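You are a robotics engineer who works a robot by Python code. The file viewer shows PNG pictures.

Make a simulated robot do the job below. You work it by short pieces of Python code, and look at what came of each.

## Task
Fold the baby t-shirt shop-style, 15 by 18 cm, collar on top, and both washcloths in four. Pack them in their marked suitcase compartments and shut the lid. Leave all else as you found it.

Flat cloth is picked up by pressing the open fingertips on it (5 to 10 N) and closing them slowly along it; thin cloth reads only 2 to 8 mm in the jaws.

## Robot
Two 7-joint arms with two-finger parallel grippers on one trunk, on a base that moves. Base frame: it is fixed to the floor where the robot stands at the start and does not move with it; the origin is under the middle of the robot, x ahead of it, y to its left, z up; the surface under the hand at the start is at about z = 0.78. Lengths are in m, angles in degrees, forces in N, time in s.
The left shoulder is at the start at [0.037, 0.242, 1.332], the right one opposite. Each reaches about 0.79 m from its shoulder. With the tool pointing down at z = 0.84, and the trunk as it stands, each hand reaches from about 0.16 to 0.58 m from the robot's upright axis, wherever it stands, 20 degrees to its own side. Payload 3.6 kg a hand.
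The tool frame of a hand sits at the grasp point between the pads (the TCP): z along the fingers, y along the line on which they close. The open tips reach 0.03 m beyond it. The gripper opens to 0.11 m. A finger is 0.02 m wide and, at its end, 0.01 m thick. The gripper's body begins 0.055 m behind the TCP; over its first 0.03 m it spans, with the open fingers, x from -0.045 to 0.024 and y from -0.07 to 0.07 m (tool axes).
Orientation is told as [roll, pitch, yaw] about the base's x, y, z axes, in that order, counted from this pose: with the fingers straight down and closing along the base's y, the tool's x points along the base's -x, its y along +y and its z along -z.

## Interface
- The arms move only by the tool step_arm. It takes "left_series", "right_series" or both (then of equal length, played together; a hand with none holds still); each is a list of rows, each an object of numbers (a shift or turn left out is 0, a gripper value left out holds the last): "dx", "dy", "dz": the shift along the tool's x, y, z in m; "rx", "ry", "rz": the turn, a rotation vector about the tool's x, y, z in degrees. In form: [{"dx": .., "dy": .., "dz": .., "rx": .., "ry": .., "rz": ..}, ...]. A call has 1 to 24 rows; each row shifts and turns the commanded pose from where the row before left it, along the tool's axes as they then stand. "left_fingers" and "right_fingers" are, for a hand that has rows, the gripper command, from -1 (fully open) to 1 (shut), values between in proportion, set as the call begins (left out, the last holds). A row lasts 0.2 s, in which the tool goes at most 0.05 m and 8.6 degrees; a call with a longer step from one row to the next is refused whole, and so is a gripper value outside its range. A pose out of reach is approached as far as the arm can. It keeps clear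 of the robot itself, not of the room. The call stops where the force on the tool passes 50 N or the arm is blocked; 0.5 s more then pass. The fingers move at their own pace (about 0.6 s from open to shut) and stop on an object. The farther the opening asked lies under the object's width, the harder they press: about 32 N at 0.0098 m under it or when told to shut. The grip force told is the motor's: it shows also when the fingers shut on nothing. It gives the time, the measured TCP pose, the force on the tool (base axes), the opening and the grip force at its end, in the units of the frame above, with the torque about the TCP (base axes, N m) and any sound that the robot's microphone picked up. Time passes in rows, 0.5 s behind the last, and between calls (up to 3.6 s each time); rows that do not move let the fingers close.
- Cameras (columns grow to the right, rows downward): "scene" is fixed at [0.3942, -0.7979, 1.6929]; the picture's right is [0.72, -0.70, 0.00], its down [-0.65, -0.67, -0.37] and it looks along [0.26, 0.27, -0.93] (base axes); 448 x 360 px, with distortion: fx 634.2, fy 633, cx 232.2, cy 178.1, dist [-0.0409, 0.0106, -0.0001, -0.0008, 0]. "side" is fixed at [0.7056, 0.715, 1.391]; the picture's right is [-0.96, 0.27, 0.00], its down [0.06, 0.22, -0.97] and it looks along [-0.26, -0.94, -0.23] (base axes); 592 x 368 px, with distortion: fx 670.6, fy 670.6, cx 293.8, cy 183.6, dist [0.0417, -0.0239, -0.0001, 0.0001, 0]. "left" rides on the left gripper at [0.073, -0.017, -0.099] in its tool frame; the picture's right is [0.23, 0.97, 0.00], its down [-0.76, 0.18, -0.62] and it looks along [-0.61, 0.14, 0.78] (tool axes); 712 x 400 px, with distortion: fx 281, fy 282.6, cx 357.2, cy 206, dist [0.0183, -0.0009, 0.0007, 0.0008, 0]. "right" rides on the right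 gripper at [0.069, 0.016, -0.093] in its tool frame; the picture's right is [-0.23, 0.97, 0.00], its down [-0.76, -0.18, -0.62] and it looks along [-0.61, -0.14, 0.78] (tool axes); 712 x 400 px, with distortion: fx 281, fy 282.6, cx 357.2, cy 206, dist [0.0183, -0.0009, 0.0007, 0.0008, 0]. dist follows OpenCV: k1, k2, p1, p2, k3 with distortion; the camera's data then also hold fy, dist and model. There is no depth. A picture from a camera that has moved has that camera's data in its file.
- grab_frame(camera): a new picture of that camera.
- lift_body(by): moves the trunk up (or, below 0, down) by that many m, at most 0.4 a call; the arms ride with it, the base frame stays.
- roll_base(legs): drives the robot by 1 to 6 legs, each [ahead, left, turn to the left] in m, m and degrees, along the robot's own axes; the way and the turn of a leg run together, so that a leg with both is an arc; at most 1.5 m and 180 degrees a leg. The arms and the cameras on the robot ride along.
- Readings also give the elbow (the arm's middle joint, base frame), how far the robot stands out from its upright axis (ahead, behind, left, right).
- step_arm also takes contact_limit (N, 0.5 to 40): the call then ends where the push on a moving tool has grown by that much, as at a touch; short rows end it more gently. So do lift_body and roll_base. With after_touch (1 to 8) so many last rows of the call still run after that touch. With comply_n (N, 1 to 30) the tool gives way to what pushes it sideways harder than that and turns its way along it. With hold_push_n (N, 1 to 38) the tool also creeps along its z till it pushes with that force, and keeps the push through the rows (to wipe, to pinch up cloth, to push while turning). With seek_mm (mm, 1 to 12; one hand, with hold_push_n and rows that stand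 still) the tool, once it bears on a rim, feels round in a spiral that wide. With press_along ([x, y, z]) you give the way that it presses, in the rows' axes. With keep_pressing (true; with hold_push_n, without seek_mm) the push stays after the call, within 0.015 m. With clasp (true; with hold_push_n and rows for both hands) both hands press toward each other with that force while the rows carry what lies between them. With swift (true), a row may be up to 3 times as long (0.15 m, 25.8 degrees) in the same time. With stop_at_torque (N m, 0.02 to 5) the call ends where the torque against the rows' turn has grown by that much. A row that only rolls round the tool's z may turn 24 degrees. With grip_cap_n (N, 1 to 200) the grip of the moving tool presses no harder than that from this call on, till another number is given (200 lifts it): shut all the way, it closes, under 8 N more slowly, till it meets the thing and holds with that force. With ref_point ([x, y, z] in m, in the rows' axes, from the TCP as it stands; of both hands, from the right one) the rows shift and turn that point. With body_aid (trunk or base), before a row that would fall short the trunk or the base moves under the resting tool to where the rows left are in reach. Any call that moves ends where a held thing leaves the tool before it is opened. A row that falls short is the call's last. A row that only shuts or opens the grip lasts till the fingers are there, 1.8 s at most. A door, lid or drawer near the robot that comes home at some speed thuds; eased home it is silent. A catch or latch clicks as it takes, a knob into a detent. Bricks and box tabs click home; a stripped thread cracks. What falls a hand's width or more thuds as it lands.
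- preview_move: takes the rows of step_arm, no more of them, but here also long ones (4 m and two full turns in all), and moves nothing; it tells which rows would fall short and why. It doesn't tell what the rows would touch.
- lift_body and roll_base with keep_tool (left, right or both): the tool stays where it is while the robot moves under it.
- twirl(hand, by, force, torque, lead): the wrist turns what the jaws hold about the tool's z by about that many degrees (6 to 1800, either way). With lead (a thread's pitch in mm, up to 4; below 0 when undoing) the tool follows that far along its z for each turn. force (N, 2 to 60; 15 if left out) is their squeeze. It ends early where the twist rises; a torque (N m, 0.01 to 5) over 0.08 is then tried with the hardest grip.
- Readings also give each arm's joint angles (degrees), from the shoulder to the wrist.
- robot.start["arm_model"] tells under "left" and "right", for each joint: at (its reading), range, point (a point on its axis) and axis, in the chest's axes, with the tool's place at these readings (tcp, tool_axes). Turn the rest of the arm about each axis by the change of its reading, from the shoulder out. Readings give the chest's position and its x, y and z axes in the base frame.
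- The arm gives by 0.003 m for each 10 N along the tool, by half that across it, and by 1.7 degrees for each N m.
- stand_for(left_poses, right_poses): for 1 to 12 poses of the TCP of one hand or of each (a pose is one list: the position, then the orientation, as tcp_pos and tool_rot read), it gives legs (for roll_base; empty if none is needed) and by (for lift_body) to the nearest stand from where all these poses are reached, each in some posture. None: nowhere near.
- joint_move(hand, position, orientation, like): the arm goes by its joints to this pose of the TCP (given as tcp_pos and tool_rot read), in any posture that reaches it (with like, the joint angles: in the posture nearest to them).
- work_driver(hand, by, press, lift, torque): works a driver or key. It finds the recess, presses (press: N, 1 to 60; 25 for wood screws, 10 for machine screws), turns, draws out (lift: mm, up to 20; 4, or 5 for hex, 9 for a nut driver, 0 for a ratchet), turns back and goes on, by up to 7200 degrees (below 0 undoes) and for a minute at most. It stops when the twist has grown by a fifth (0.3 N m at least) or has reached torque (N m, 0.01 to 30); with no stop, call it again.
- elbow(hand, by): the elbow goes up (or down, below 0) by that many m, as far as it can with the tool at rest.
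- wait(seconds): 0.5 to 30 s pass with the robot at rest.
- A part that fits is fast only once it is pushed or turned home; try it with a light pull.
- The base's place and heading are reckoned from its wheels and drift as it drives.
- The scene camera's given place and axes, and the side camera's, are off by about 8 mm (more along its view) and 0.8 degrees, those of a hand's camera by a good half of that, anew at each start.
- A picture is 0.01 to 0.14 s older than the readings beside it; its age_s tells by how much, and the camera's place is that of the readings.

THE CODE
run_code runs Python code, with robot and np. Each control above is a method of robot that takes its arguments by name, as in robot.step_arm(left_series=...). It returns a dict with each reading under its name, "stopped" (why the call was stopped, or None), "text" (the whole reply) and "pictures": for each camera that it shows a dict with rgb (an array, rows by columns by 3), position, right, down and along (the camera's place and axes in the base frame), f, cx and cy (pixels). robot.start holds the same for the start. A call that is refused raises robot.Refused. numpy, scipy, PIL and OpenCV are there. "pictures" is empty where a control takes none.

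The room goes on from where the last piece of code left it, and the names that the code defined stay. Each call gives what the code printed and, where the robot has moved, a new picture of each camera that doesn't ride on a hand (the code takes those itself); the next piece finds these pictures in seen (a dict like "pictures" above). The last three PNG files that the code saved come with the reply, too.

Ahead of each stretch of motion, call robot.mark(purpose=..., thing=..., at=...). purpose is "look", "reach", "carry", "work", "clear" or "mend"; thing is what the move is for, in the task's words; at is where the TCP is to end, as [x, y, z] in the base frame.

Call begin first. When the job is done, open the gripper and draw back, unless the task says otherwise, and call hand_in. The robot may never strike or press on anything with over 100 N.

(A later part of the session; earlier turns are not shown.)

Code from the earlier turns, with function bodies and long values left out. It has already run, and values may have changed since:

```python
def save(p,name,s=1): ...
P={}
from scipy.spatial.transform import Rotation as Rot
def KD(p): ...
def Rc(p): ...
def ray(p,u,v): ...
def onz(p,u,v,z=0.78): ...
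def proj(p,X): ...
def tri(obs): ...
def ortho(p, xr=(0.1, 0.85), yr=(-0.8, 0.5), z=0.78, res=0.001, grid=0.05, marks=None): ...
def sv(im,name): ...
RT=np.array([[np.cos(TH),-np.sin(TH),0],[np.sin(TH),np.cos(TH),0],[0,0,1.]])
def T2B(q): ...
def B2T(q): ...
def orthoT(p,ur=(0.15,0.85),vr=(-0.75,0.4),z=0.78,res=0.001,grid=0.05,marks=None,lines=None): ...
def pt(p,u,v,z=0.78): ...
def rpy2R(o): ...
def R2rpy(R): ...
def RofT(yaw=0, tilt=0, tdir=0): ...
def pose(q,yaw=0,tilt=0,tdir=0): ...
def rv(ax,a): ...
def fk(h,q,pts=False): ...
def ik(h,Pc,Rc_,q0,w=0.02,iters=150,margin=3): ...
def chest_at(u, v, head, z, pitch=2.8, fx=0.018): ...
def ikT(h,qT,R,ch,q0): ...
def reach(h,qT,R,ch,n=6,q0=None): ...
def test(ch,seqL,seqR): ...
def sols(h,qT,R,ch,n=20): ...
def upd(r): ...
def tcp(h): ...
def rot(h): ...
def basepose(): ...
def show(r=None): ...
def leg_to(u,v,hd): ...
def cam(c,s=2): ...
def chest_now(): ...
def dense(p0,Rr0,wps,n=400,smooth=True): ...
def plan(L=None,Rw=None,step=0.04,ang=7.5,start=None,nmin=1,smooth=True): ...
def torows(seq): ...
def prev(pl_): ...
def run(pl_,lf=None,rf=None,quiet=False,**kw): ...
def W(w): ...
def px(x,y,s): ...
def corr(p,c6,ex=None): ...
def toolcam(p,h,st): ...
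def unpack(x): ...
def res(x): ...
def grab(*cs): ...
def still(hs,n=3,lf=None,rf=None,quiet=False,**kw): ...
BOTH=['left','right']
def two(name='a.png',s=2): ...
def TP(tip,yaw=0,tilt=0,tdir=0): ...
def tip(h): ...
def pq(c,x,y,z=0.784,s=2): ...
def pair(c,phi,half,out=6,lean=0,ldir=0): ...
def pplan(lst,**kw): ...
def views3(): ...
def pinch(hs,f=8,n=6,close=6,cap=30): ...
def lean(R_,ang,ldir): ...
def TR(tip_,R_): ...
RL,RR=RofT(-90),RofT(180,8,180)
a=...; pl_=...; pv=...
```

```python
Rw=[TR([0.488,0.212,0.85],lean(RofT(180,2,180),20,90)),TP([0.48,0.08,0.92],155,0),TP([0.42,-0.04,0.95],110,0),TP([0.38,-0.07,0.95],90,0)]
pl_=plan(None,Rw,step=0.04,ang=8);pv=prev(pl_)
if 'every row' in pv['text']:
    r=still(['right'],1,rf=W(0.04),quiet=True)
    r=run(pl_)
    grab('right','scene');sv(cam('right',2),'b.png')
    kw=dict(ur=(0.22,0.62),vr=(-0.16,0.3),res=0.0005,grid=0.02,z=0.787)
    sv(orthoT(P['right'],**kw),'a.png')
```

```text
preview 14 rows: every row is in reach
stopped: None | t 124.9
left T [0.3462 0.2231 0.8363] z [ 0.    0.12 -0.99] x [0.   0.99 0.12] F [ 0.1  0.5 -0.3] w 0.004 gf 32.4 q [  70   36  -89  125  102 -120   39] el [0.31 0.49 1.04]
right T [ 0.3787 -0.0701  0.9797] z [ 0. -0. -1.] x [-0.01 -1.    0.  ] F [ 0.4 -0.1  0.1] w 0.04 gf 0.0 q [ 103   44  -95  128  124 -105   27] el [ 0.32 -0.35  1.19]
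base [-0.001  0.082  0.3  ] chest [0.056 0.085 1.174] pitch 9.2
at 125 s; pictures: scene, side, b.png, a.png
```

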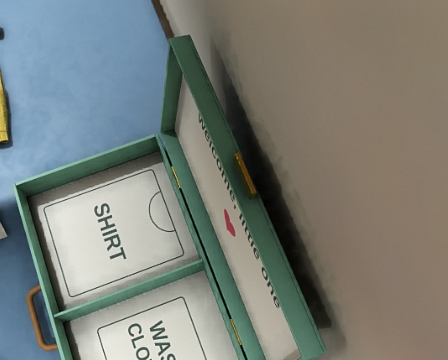

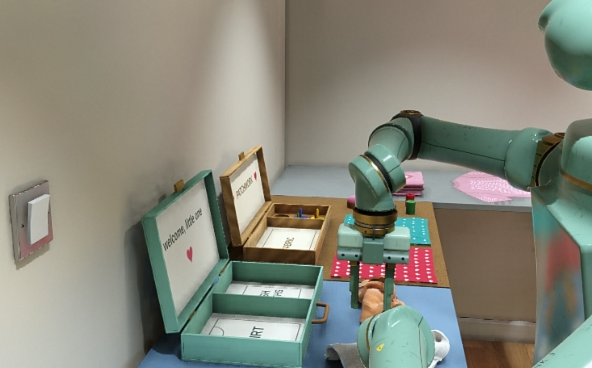

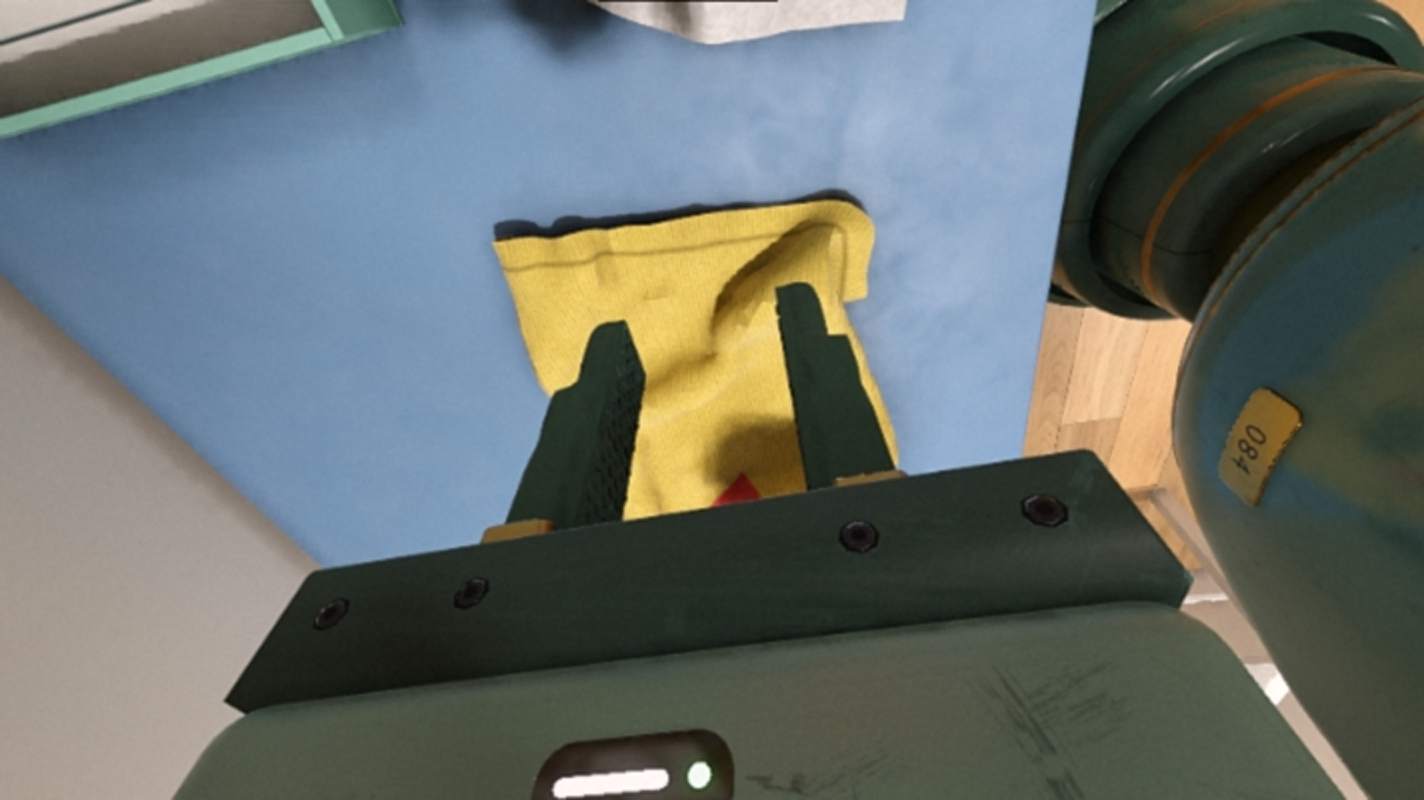

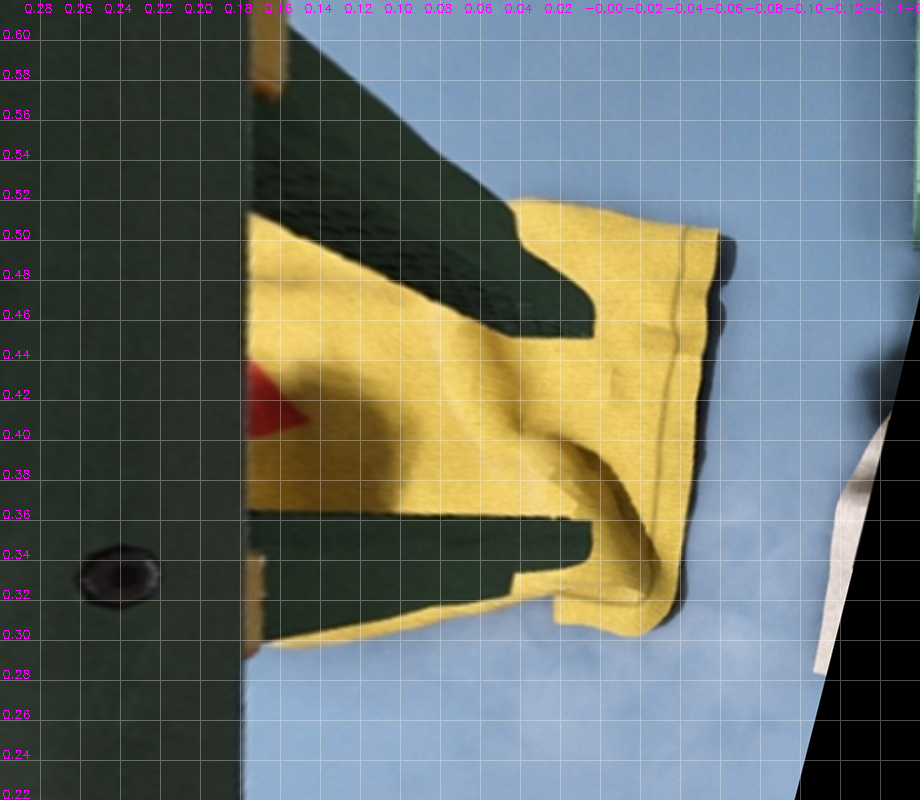

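```python
robot.mark(purpose='mend',thing='baby t-shirt',at=list(T2B([0.327,-0.017,0.812])))
pl_=plan(None,[TP([0.335,-0.025,0.86],70),TP([0.327,-0.018,0.812],68)],step=0.03);pv=prev(pl_)
r=run(pl_,rf=W(0.04));grab('right');sv(cam('right',2),'b.png')
```

```text
preview 6 rows: every row is in reach
stopped: None | t 126.5
left T [0.3464 0.2232 0.8364] z [ 0.    0.12 -0.99] x [0.   0.99 0.12] F [0.2 0.6 0. ] w 0.004 gf 32.1 q [  70   36  -89  125  102 -120   39] el [0.31 0.49 1.04]
right T [ 0.3262 -0.0176  0.8424] z [-0.  0. -1.] x [-0.37 -0.93  0.  ] F [-0.1 -0.4  0.1] w 0.04 gf 0.1 q [  86   32 -107  127   95  -94   59] el [ 0.35 -0.3   1.1 ]
base [-0.001  0.082  0.3  ] chest [0.056 0.085 1.174] pitch 9.2
at 126 s; pictures: scene, side, b.png
```

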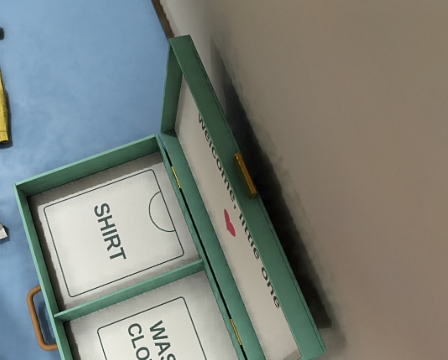

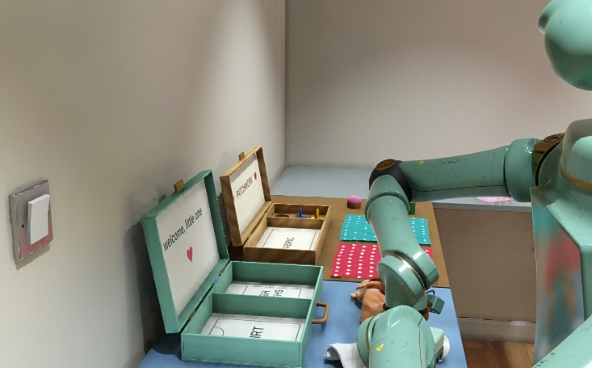

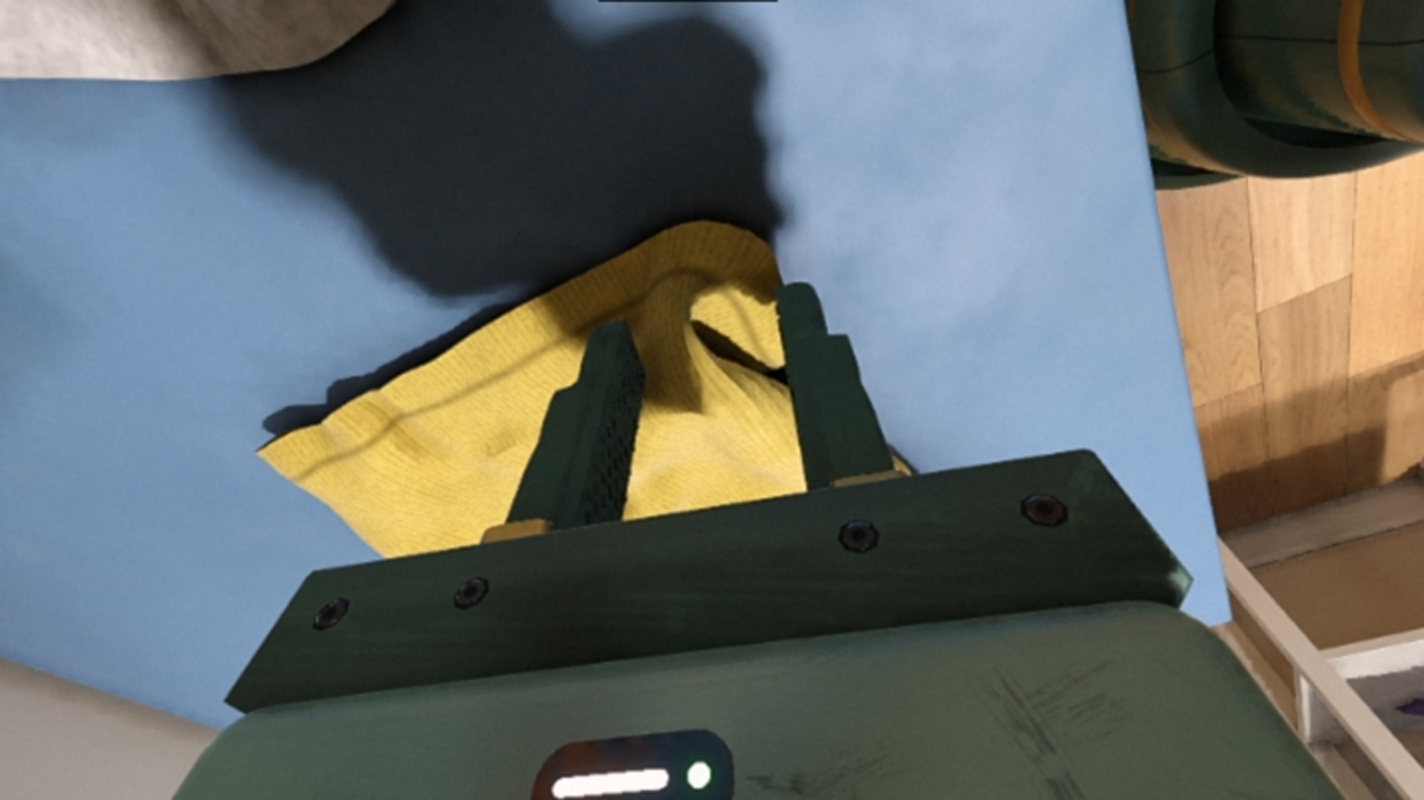

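```python
r=run(plan(None,[TP([0.326,-0.021,0.793],68)],step=0.02),quiet=True)
r=pinch(['right']);grab('right');sv(cam('right',2),'b.png')
```

```text
pressed [('right', array([ 0.3266, -0.021 ,  0.7811]), 8.9)]
stopped: None | t 131.1
left T [0.3464 0.2232 0.8364] z [ 0.    0.12 -0.99] x [0.   0.99 0.12] F [ 0.3  0.3 -0.1] w 0.004 gf 32.6 q [  70   36  -89  125  102 -120   39] el [0.31 0.49 1.04]
right T [ 0.3269 -0.021   0.8114] z [ 0.01  0.   -1.  ] x [-0.38 -0.93 -0.01] F [ 0.7 -0.4  8.1] w 0.0048 gf 32.6 q [  82   32 -108  125   88  -92   58] el [ 0.34 -0.3   1.08]
base [-0.001  0.082  0.3  ] chest [0.056 0.085 1.174] pitch 9.2
at 131 s; pictures: scene, side, b.png
```

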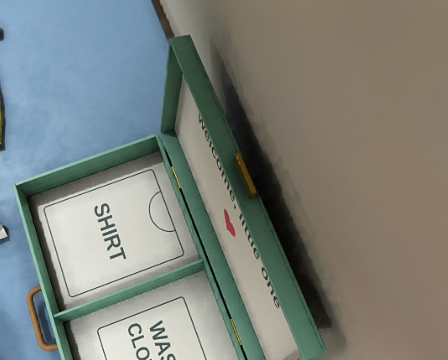

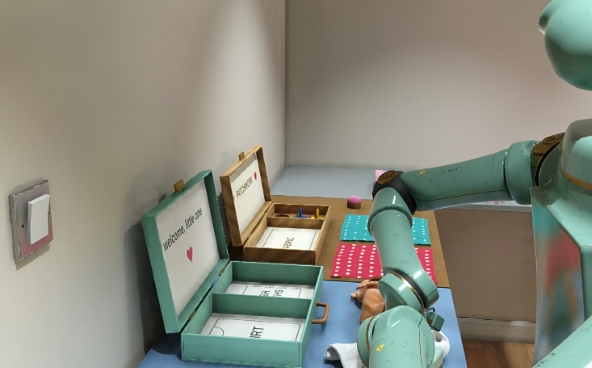

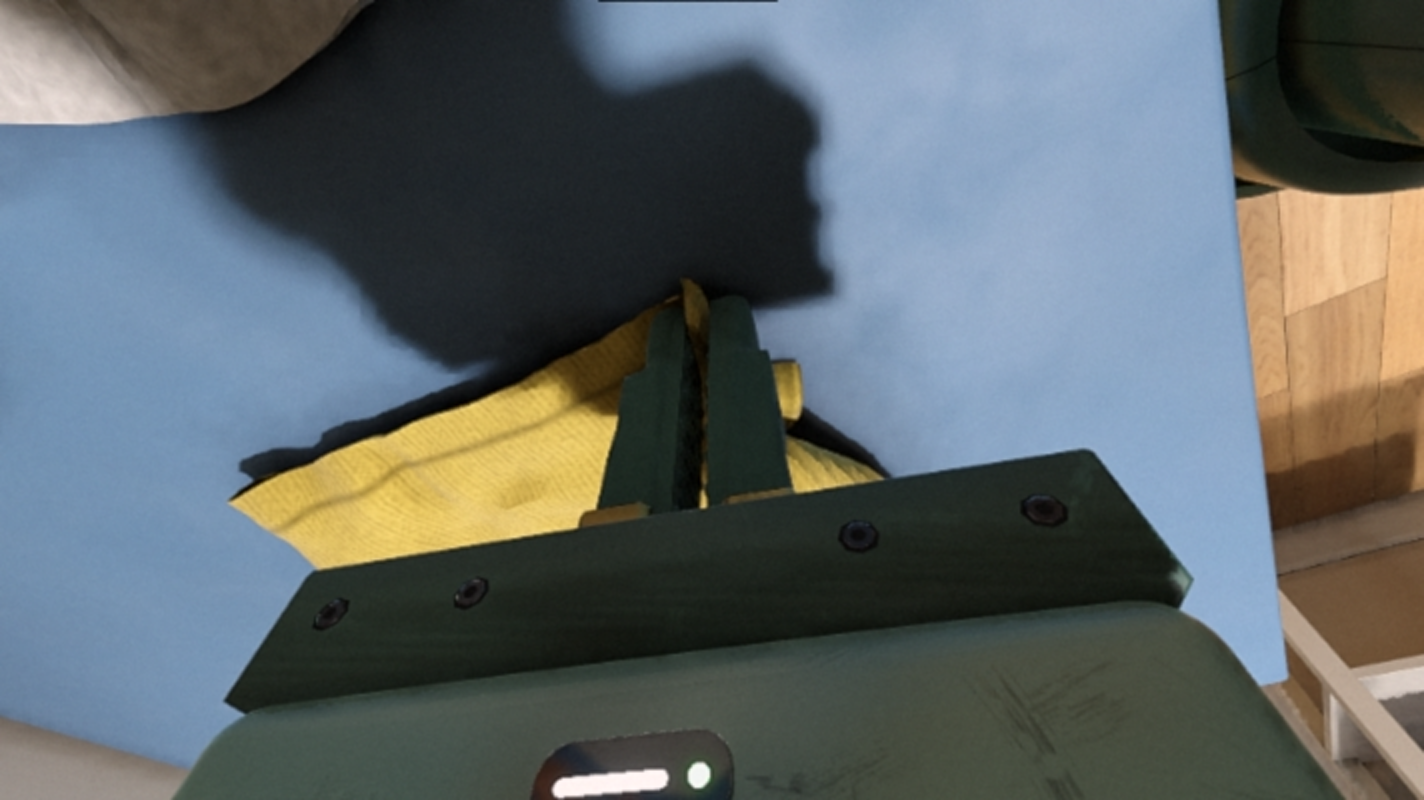

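```python
a=[(0.35,0.85,0,-0.035,80),(0.42,0.96,5,-0.05,90),(0.52,1.05,12,-0.053,90),(0.575,1.085,15,-0.053,90)]
pl_=plan([TP([u,0.228,z],-90,t,0) for u,z,t,v,y in a],[TP([u-0.01*(u<0.4),v,z],y,t,0) for u,z,t,v,y in a],step=0.028);pv=prev(pl_)
if 'every row' in pv['text']:
    r=run(pl_);two();grab('side','scene');sv(np.hstack([cam('side',2)[:720,200:1000],cam('scene',2)[:,:600]]),'b.png')
```

```text
preview 15 rows: every row is in reach
stopped: None | t 134.9
left T [0.5676 0.2271 1.1132] z [ 0.26  0.01 -0.97] x [-0.01  1.    0.01] F [ 0.   0.2 -0.1] w 0.004 gf 32.5 q [ 102   28  -70   89  126 -130   15] el [0.36 0.45 1.19]
right T [ 0.5693 -0.0526  1.1096] z [ 0.25 -0.   -0.97] x [-0. -1.  0.] F [ 0.1  0.1 -0.2] w 0.0044 gf 32.0 q [ 114   29  -90   87  126 -111    5] el [ 0.35 -0.28  1.25]
base [-0.001  0.082  0.3  ] chest [0.057 0.085 1.173] pitch 9.2
at 136 s; pictures: scene, side, a.png, b.png
```

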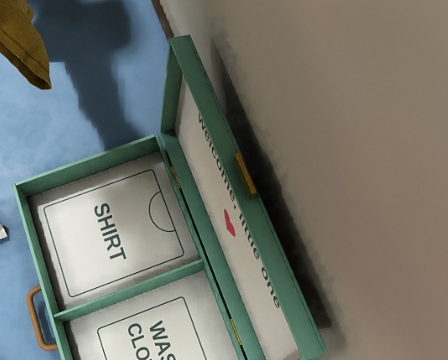

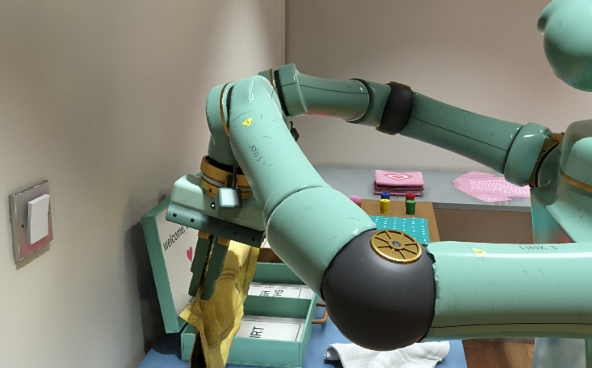

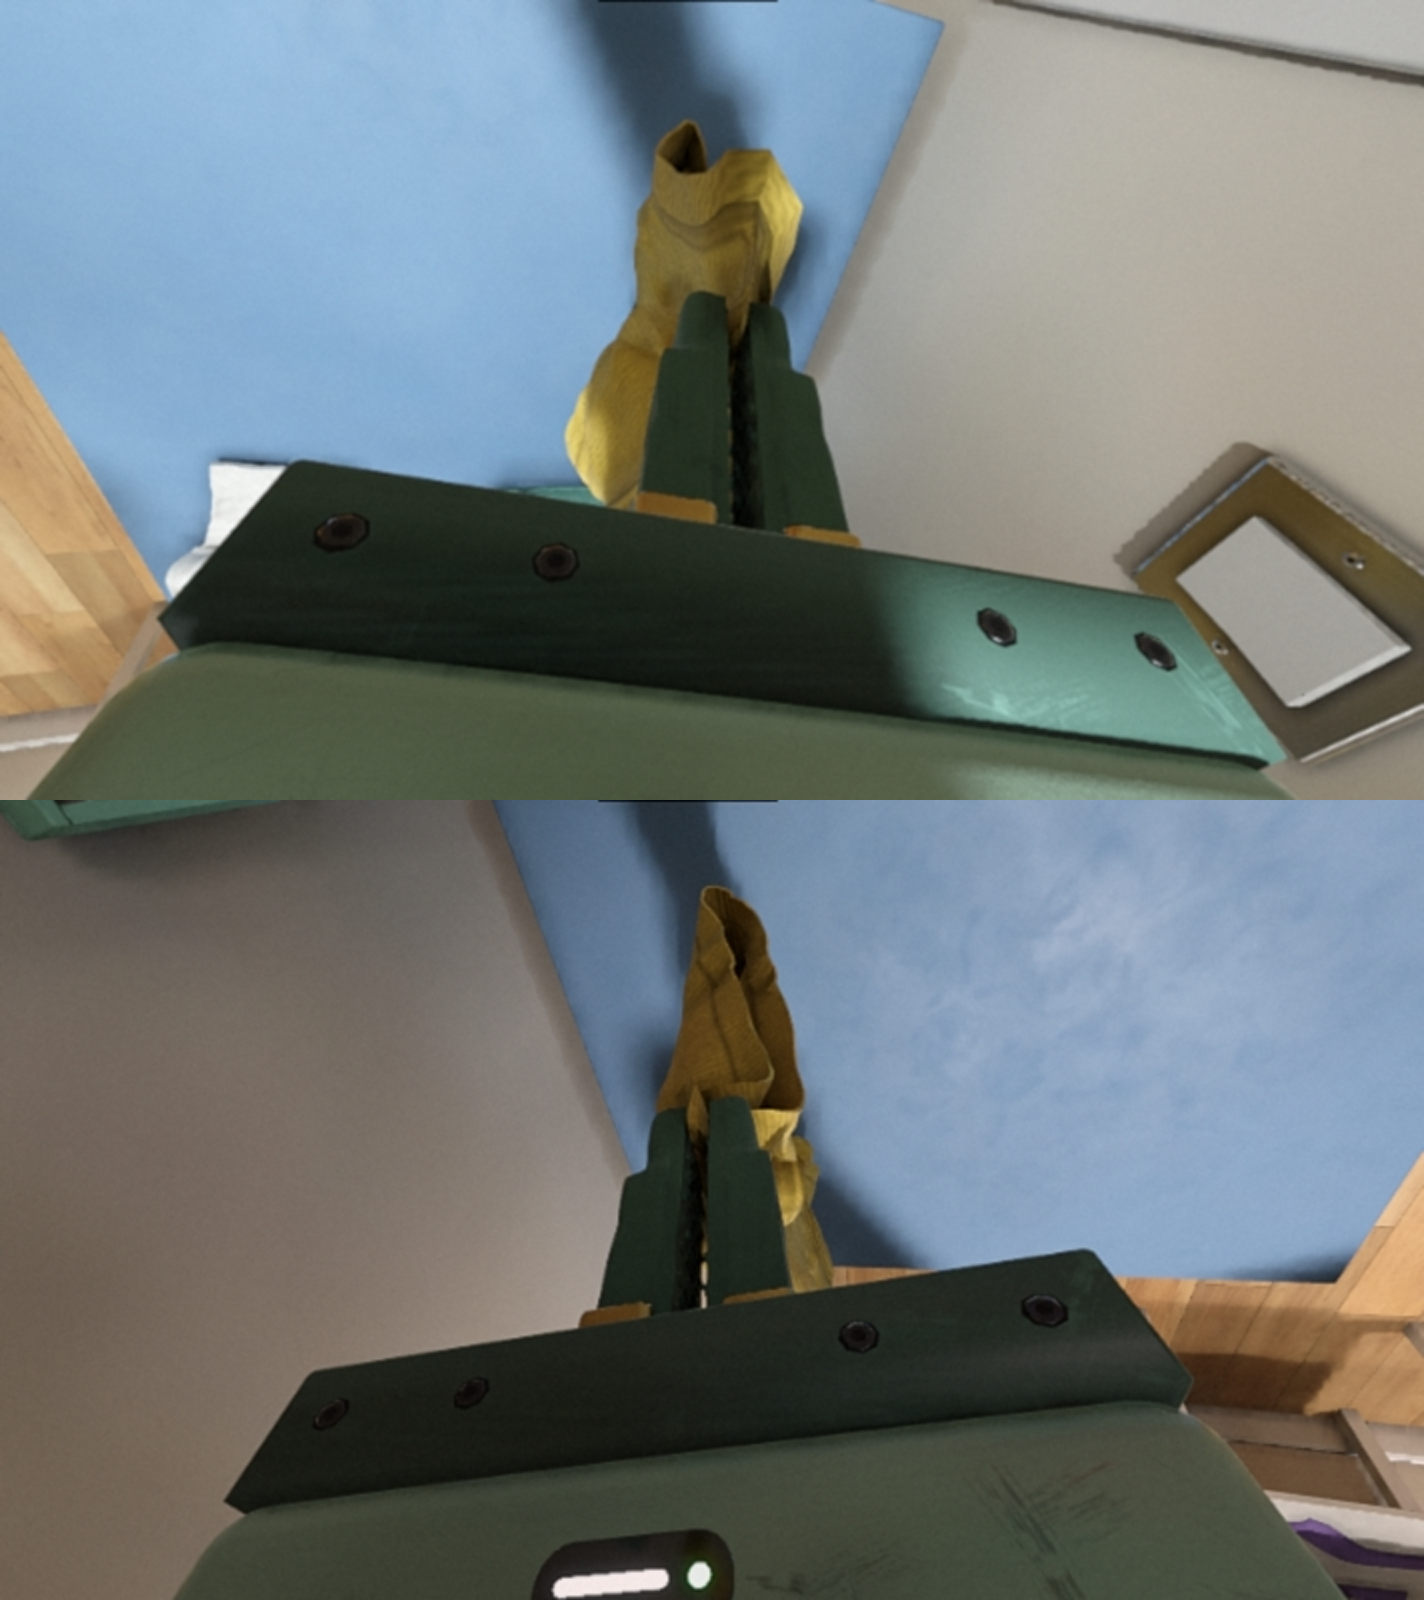

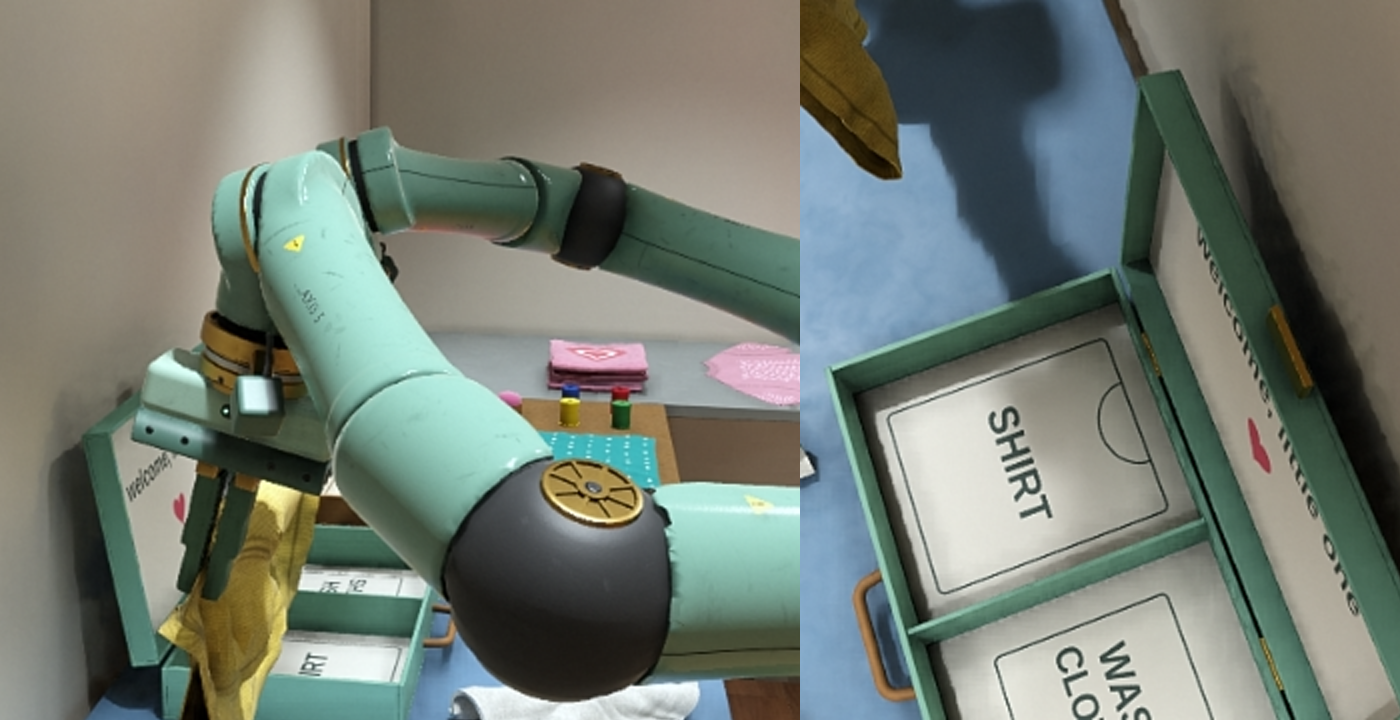

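```python
a=[(0.625,1.075,22,-0.07),(0.625,1.04,24,-0.072),(0.55,0.97,27,-0.072),(0.45,0.885,30,-0.072),(0.385,0.828,33,-0.072),(0.352,0.808,35,-0.072),(0.335,0.803,35,-0.072)]
pl_=plan([TP([u,0.228,z],-90,t,0) for u,z,t,v in a],[TP([u,v,z],90,t,0) for u,z,t,v in a],step=0.022,ang=6);pv=prev(pl_)
if 'every row' in pv['text']:
    r=run(pl_,contact_limit=None) if False else run(pl_)
    two()
```

```text
preview 22 rows: every row is in reach
stopped: None | t 142.2
left T [0.3164 0.2277 0.8289] z [ 0.57 -0.01 -0.82] x [ 0.    1.   -0.01] F [ 0.6 -1.6 -0.5] w 0.004 gf 31.7 q [  46   43  -92  143   44 -124   45] el [0.23 0.52 0.97]
right T [ 0.3169 -0.0719  0.8285] z [ 0.57  0.   -0.82] x [ 0. -1. -0.] F [ 0.5  1.9 -0.1] w 0.0044 gf 32.2 q [  68   42 -114  144   47 -119   58] el [ 0.28 -0.35  1.03]
base [-0.001  0.082  0.3  ] chest [0.057 0.085 1.173] pitch 9.2
at 142 s; pictures: scene, side, a.png
```

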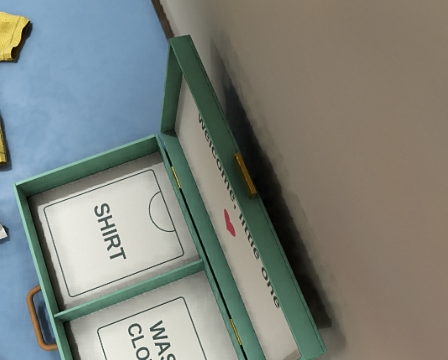

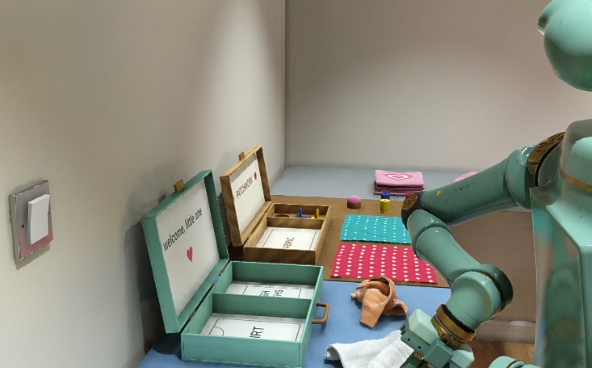

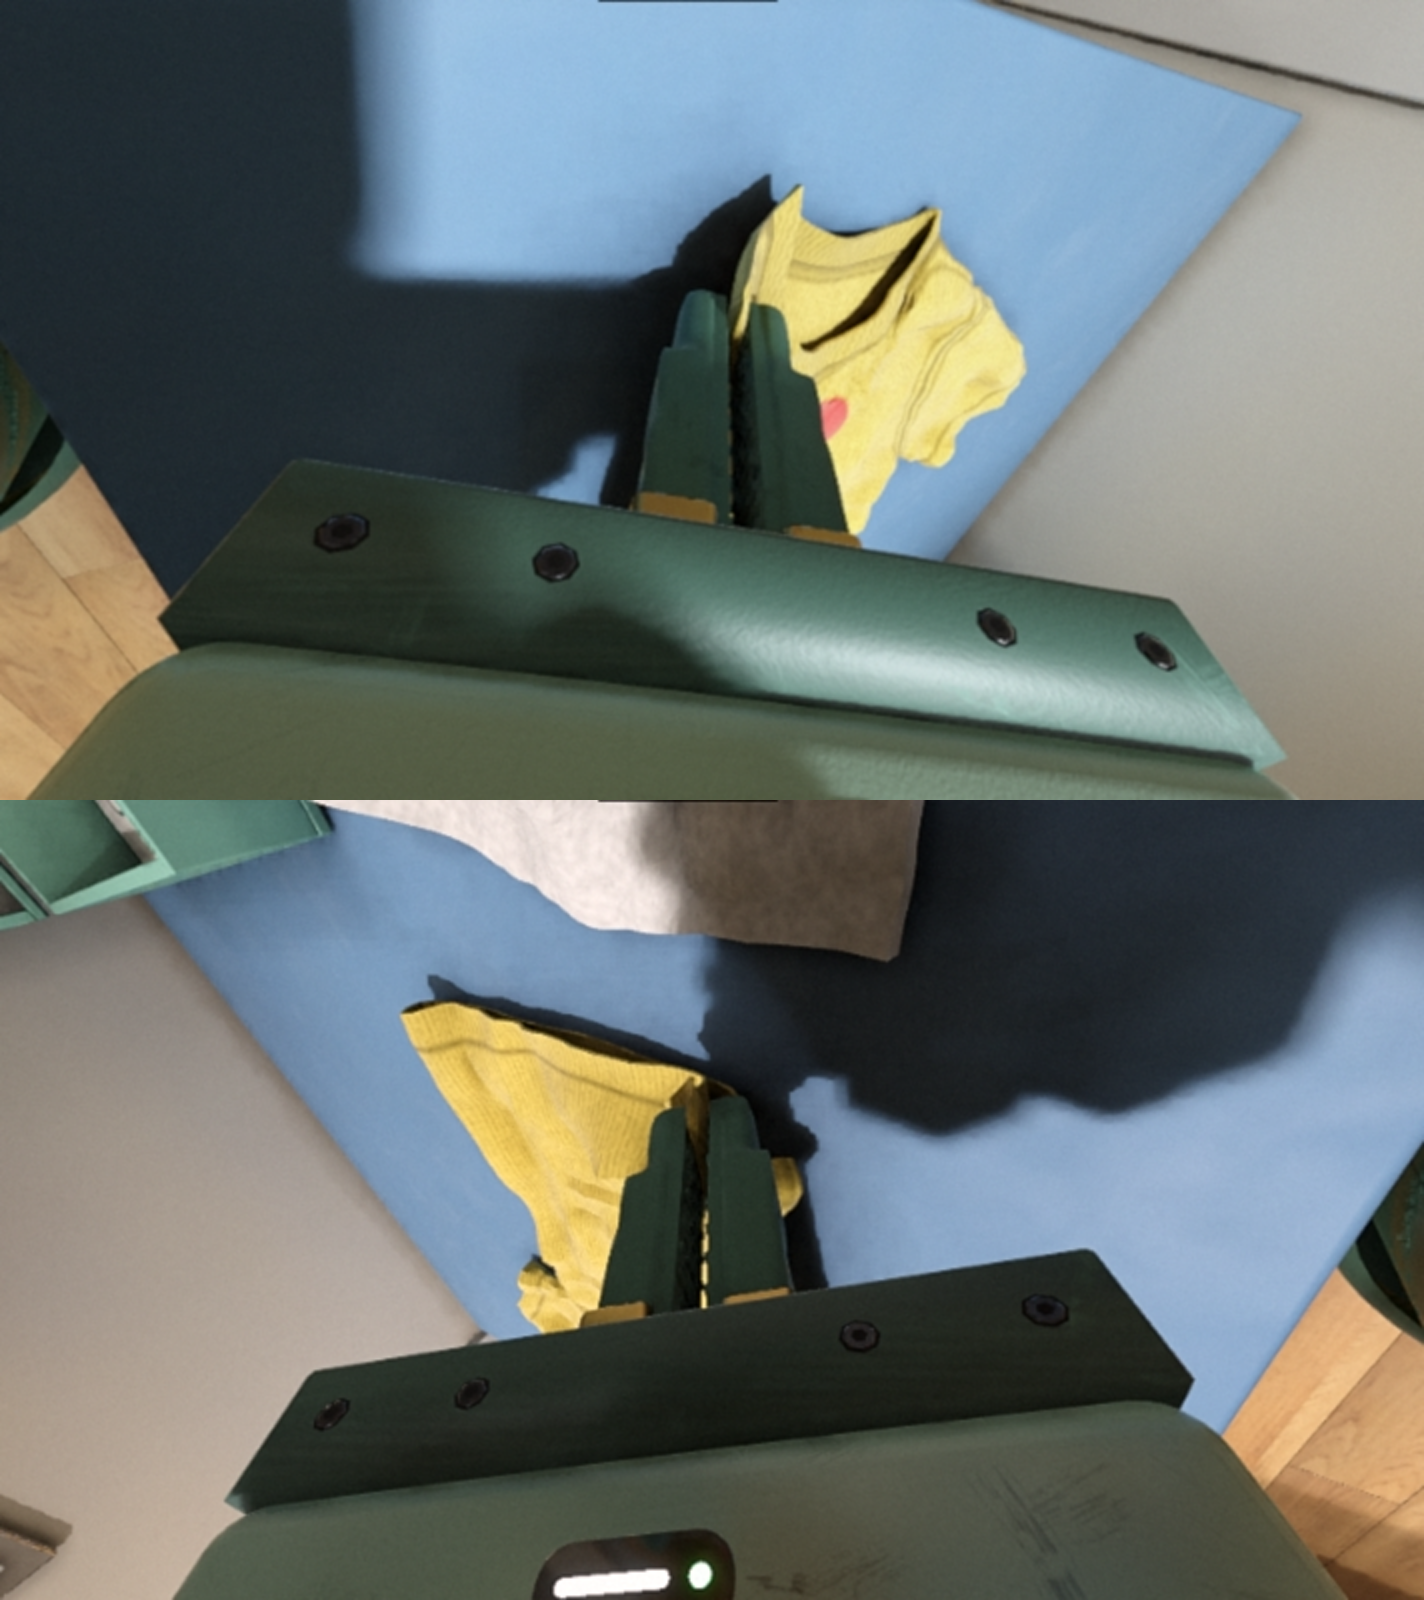

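```python
vl,vr=0.228,-0.07
ww=[(0.323,0.809,24),(0.313,0.83,10),(0.335,0.88,2),(0.42,0.94,0)]
pl_=plan([TP([u,vl,z],-90,t) for u,z,t in ww],[TP([u,vr,z],90,t) for u,z,t in ww],step=0.03,ang=6);pv=prev(pl_)
def shirtpics(z=0.786):
    two('b.png')
    kw=dict(ur=(0.22,0.66),vr=(-0.14,0.31),z=z,res=0.00065)
    sv(np.hstack([orthoT(P['left'],**kw),orthoT(P['right'],**kw)]),'a.png')
if 'every row' in pv['text']:
    robot.mark(purpose='clear',thing='baby t-shirt',at=list(T2B([0.42,vl,0.97])))
    r=still(BOTH,1,lf=W(0.04),rf=W(0.04),quiet=True)
    r=run(pl_);shirtpics()
```

```text
preview 10 rows: every row is in reach
stopped: None | t 145.7
left T [0.4212 0.2282 0.9693] z [-0.01  0.   -1.  ] x [-0.  1.  0.] F [0.2 0.5 0.2] w 0.0398 gf 0.0 q [  80   38  -70  118  128 -131   35] el [0.33 0.49 1.09]
right T [ 0.4202 -0.071   0.9693] z [-0.    0.01 -1.  ] x [ 0.   -1.   -0.01] F [0.  0.  0.1] w 0.0404 gf 0.1 q [  98   42  -91  119  123 -107   21] el [ 0.33 -0.34  1.17]
base [-0.001  0.082  0.3  ] chest [0.056 0.085 1.174] pitch 9.2
at 146 s; pictures: scene, side, b.png, a.png
```

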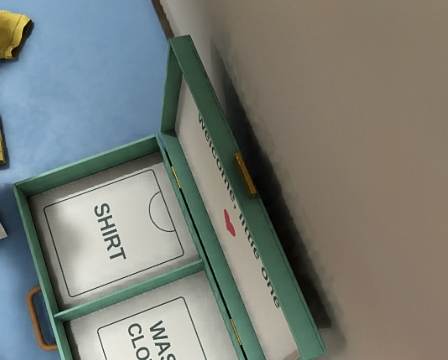

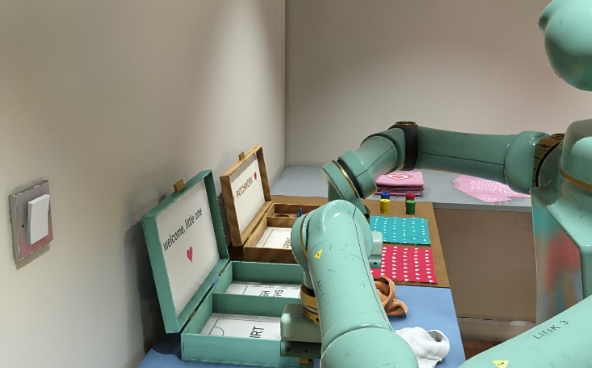

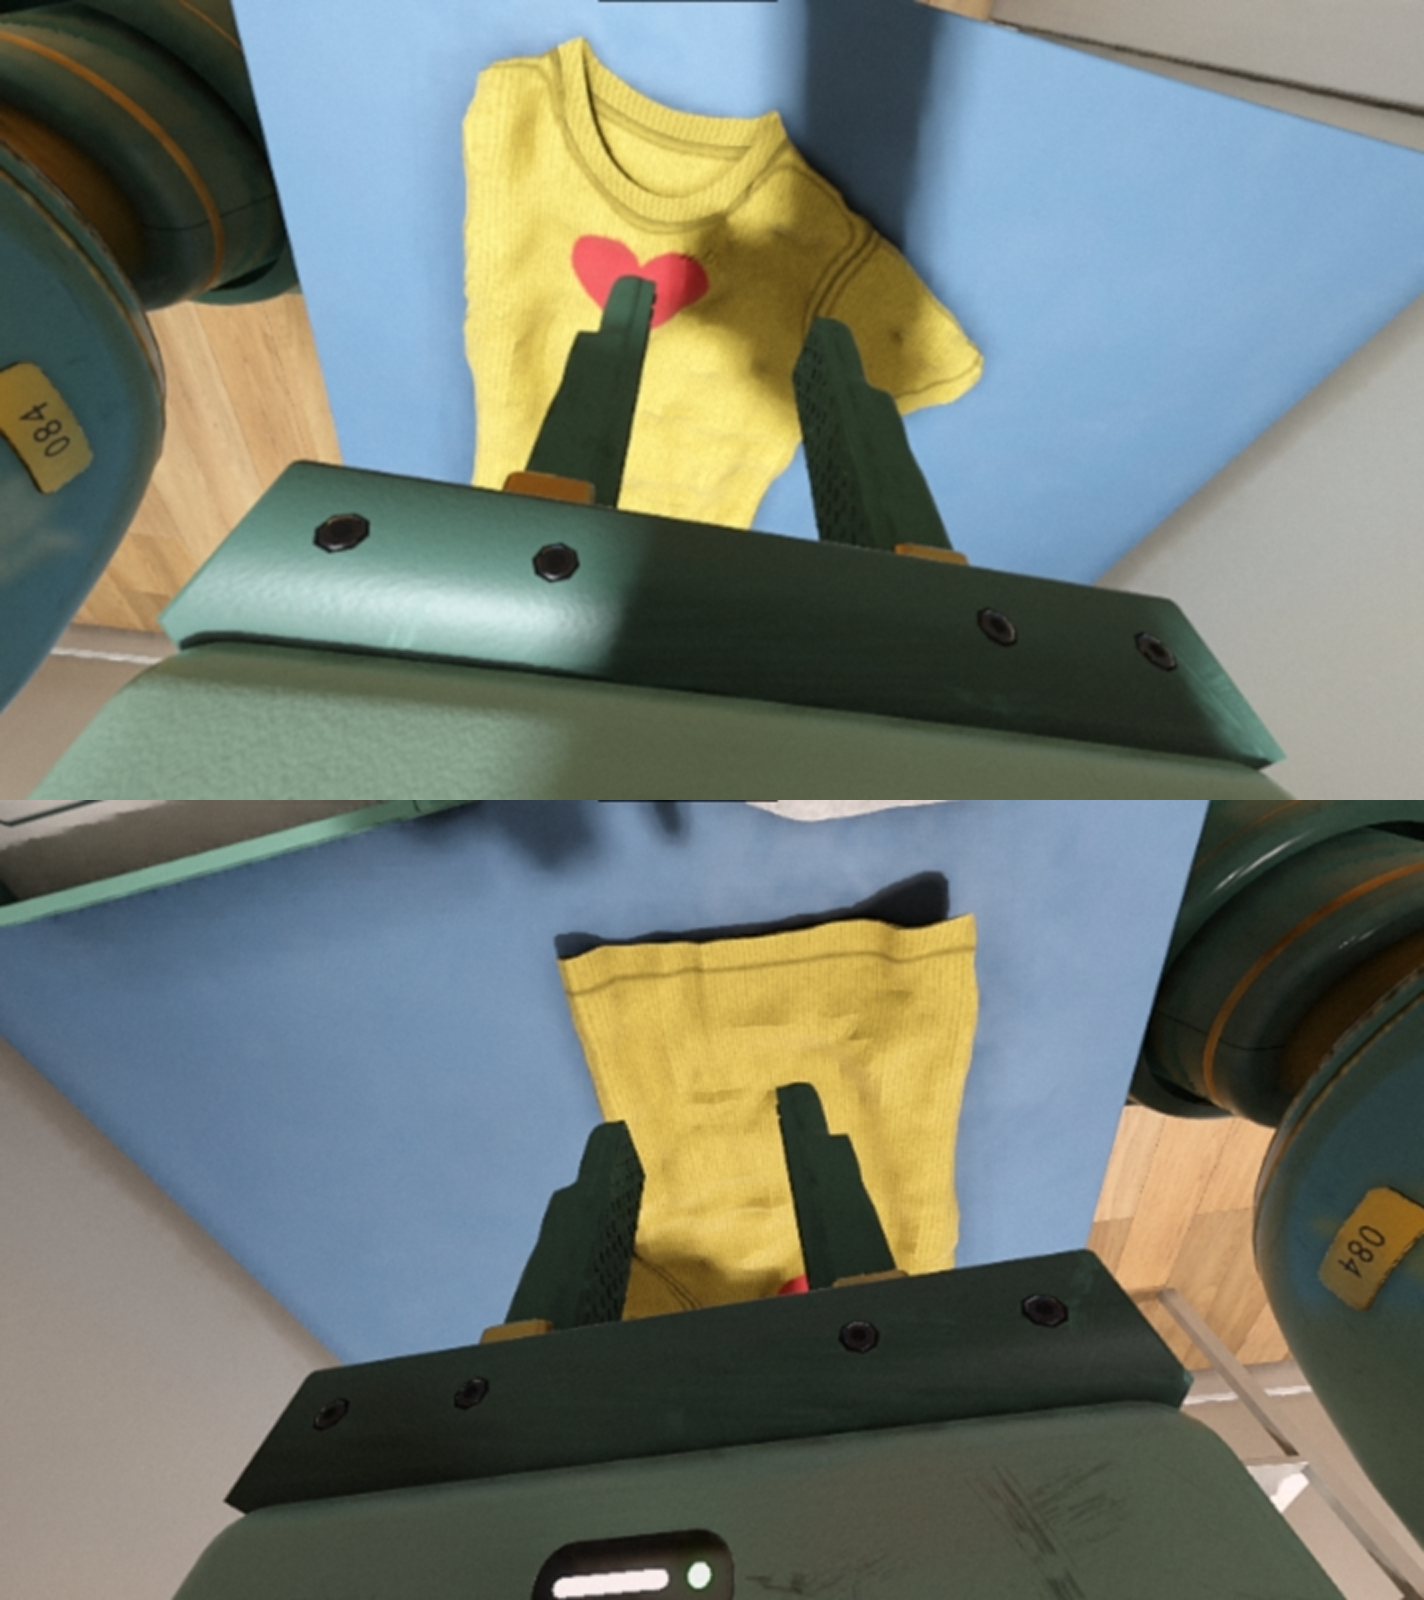

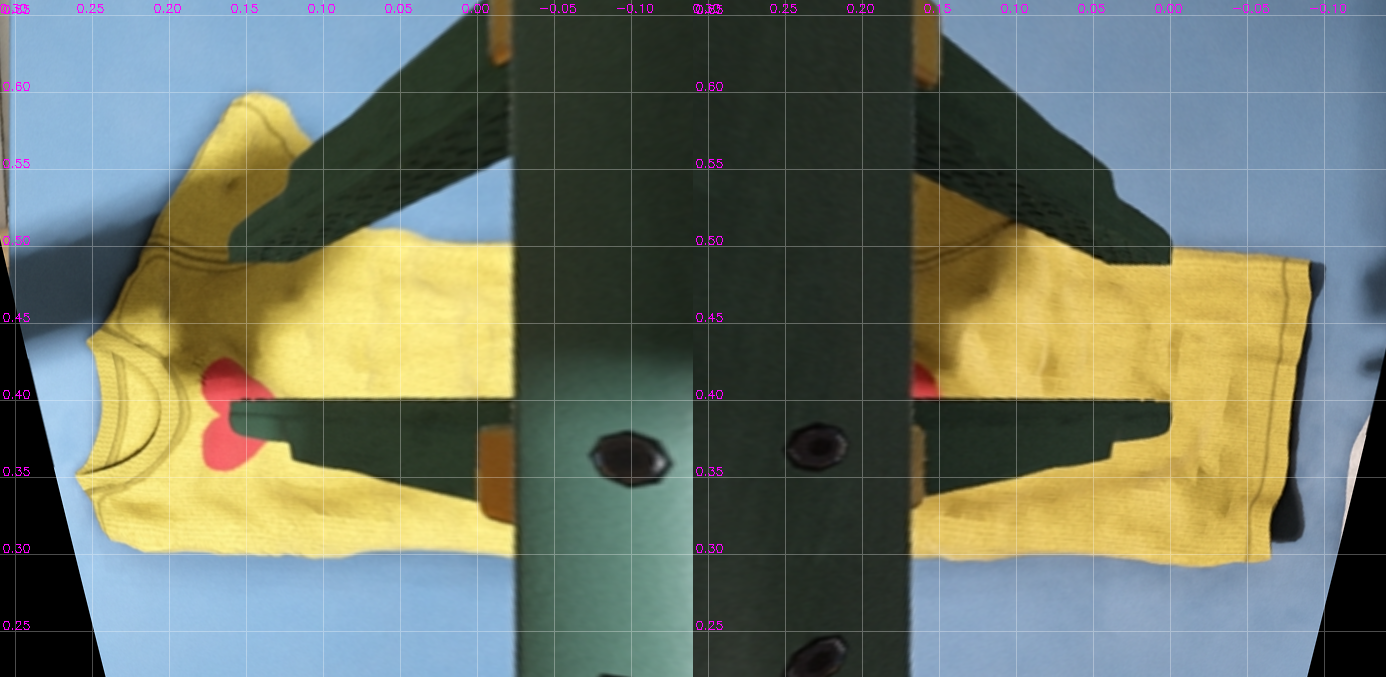

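```python
robot.mark(purpose='mend',thing='baby t-shirt',at=list(T2B([0.457,0.208,0.812])))
r=run(plan([TP([0.452,0.21,0.85],-96),TP([0.457,0.208,0.795],-96)],[TP([0.425,-0.064,0.85],84),TP([0.426,-0.064,0.795],84)],step=0.03),lf=W(0.05),rf=W(0.05),quiet=True)
r=pinch(BOTH);two()
```

```text
pressed [('left', array([0.4576, 0.2076, 0.7829]), 8.6), ('right', array([ 0.4263, -0.0643,  0.782 ]), 8.7)]
stopped: None | t 155.1
left T [0.4574 0.2071 0.813 ] z [ 0. -0. -1.] x [ 0.11  0.99 -0.  ] F [-0.5  1.   7.5] w 0.0042 gf 32.7 q [  56   28  -64   99   94 -120    6] el [0.3  0.45 0.98]
right T [ 0.426  -0.0639  0.8119] z [ 0. -0. -1.] x [-0.1  -0.99  0.  ] F [-1.1 -1.2  8.5] w 0.004 gf 10.5 q [ 78  37 -95 108  96 -94  18] el [ 0.32 -0.32  1.07]
base [-0.001  0.082  0.3  ] chest [0.055 0.085 1.174] pitch 9.1
at 155 s; pictures: scene, side, a.png
```

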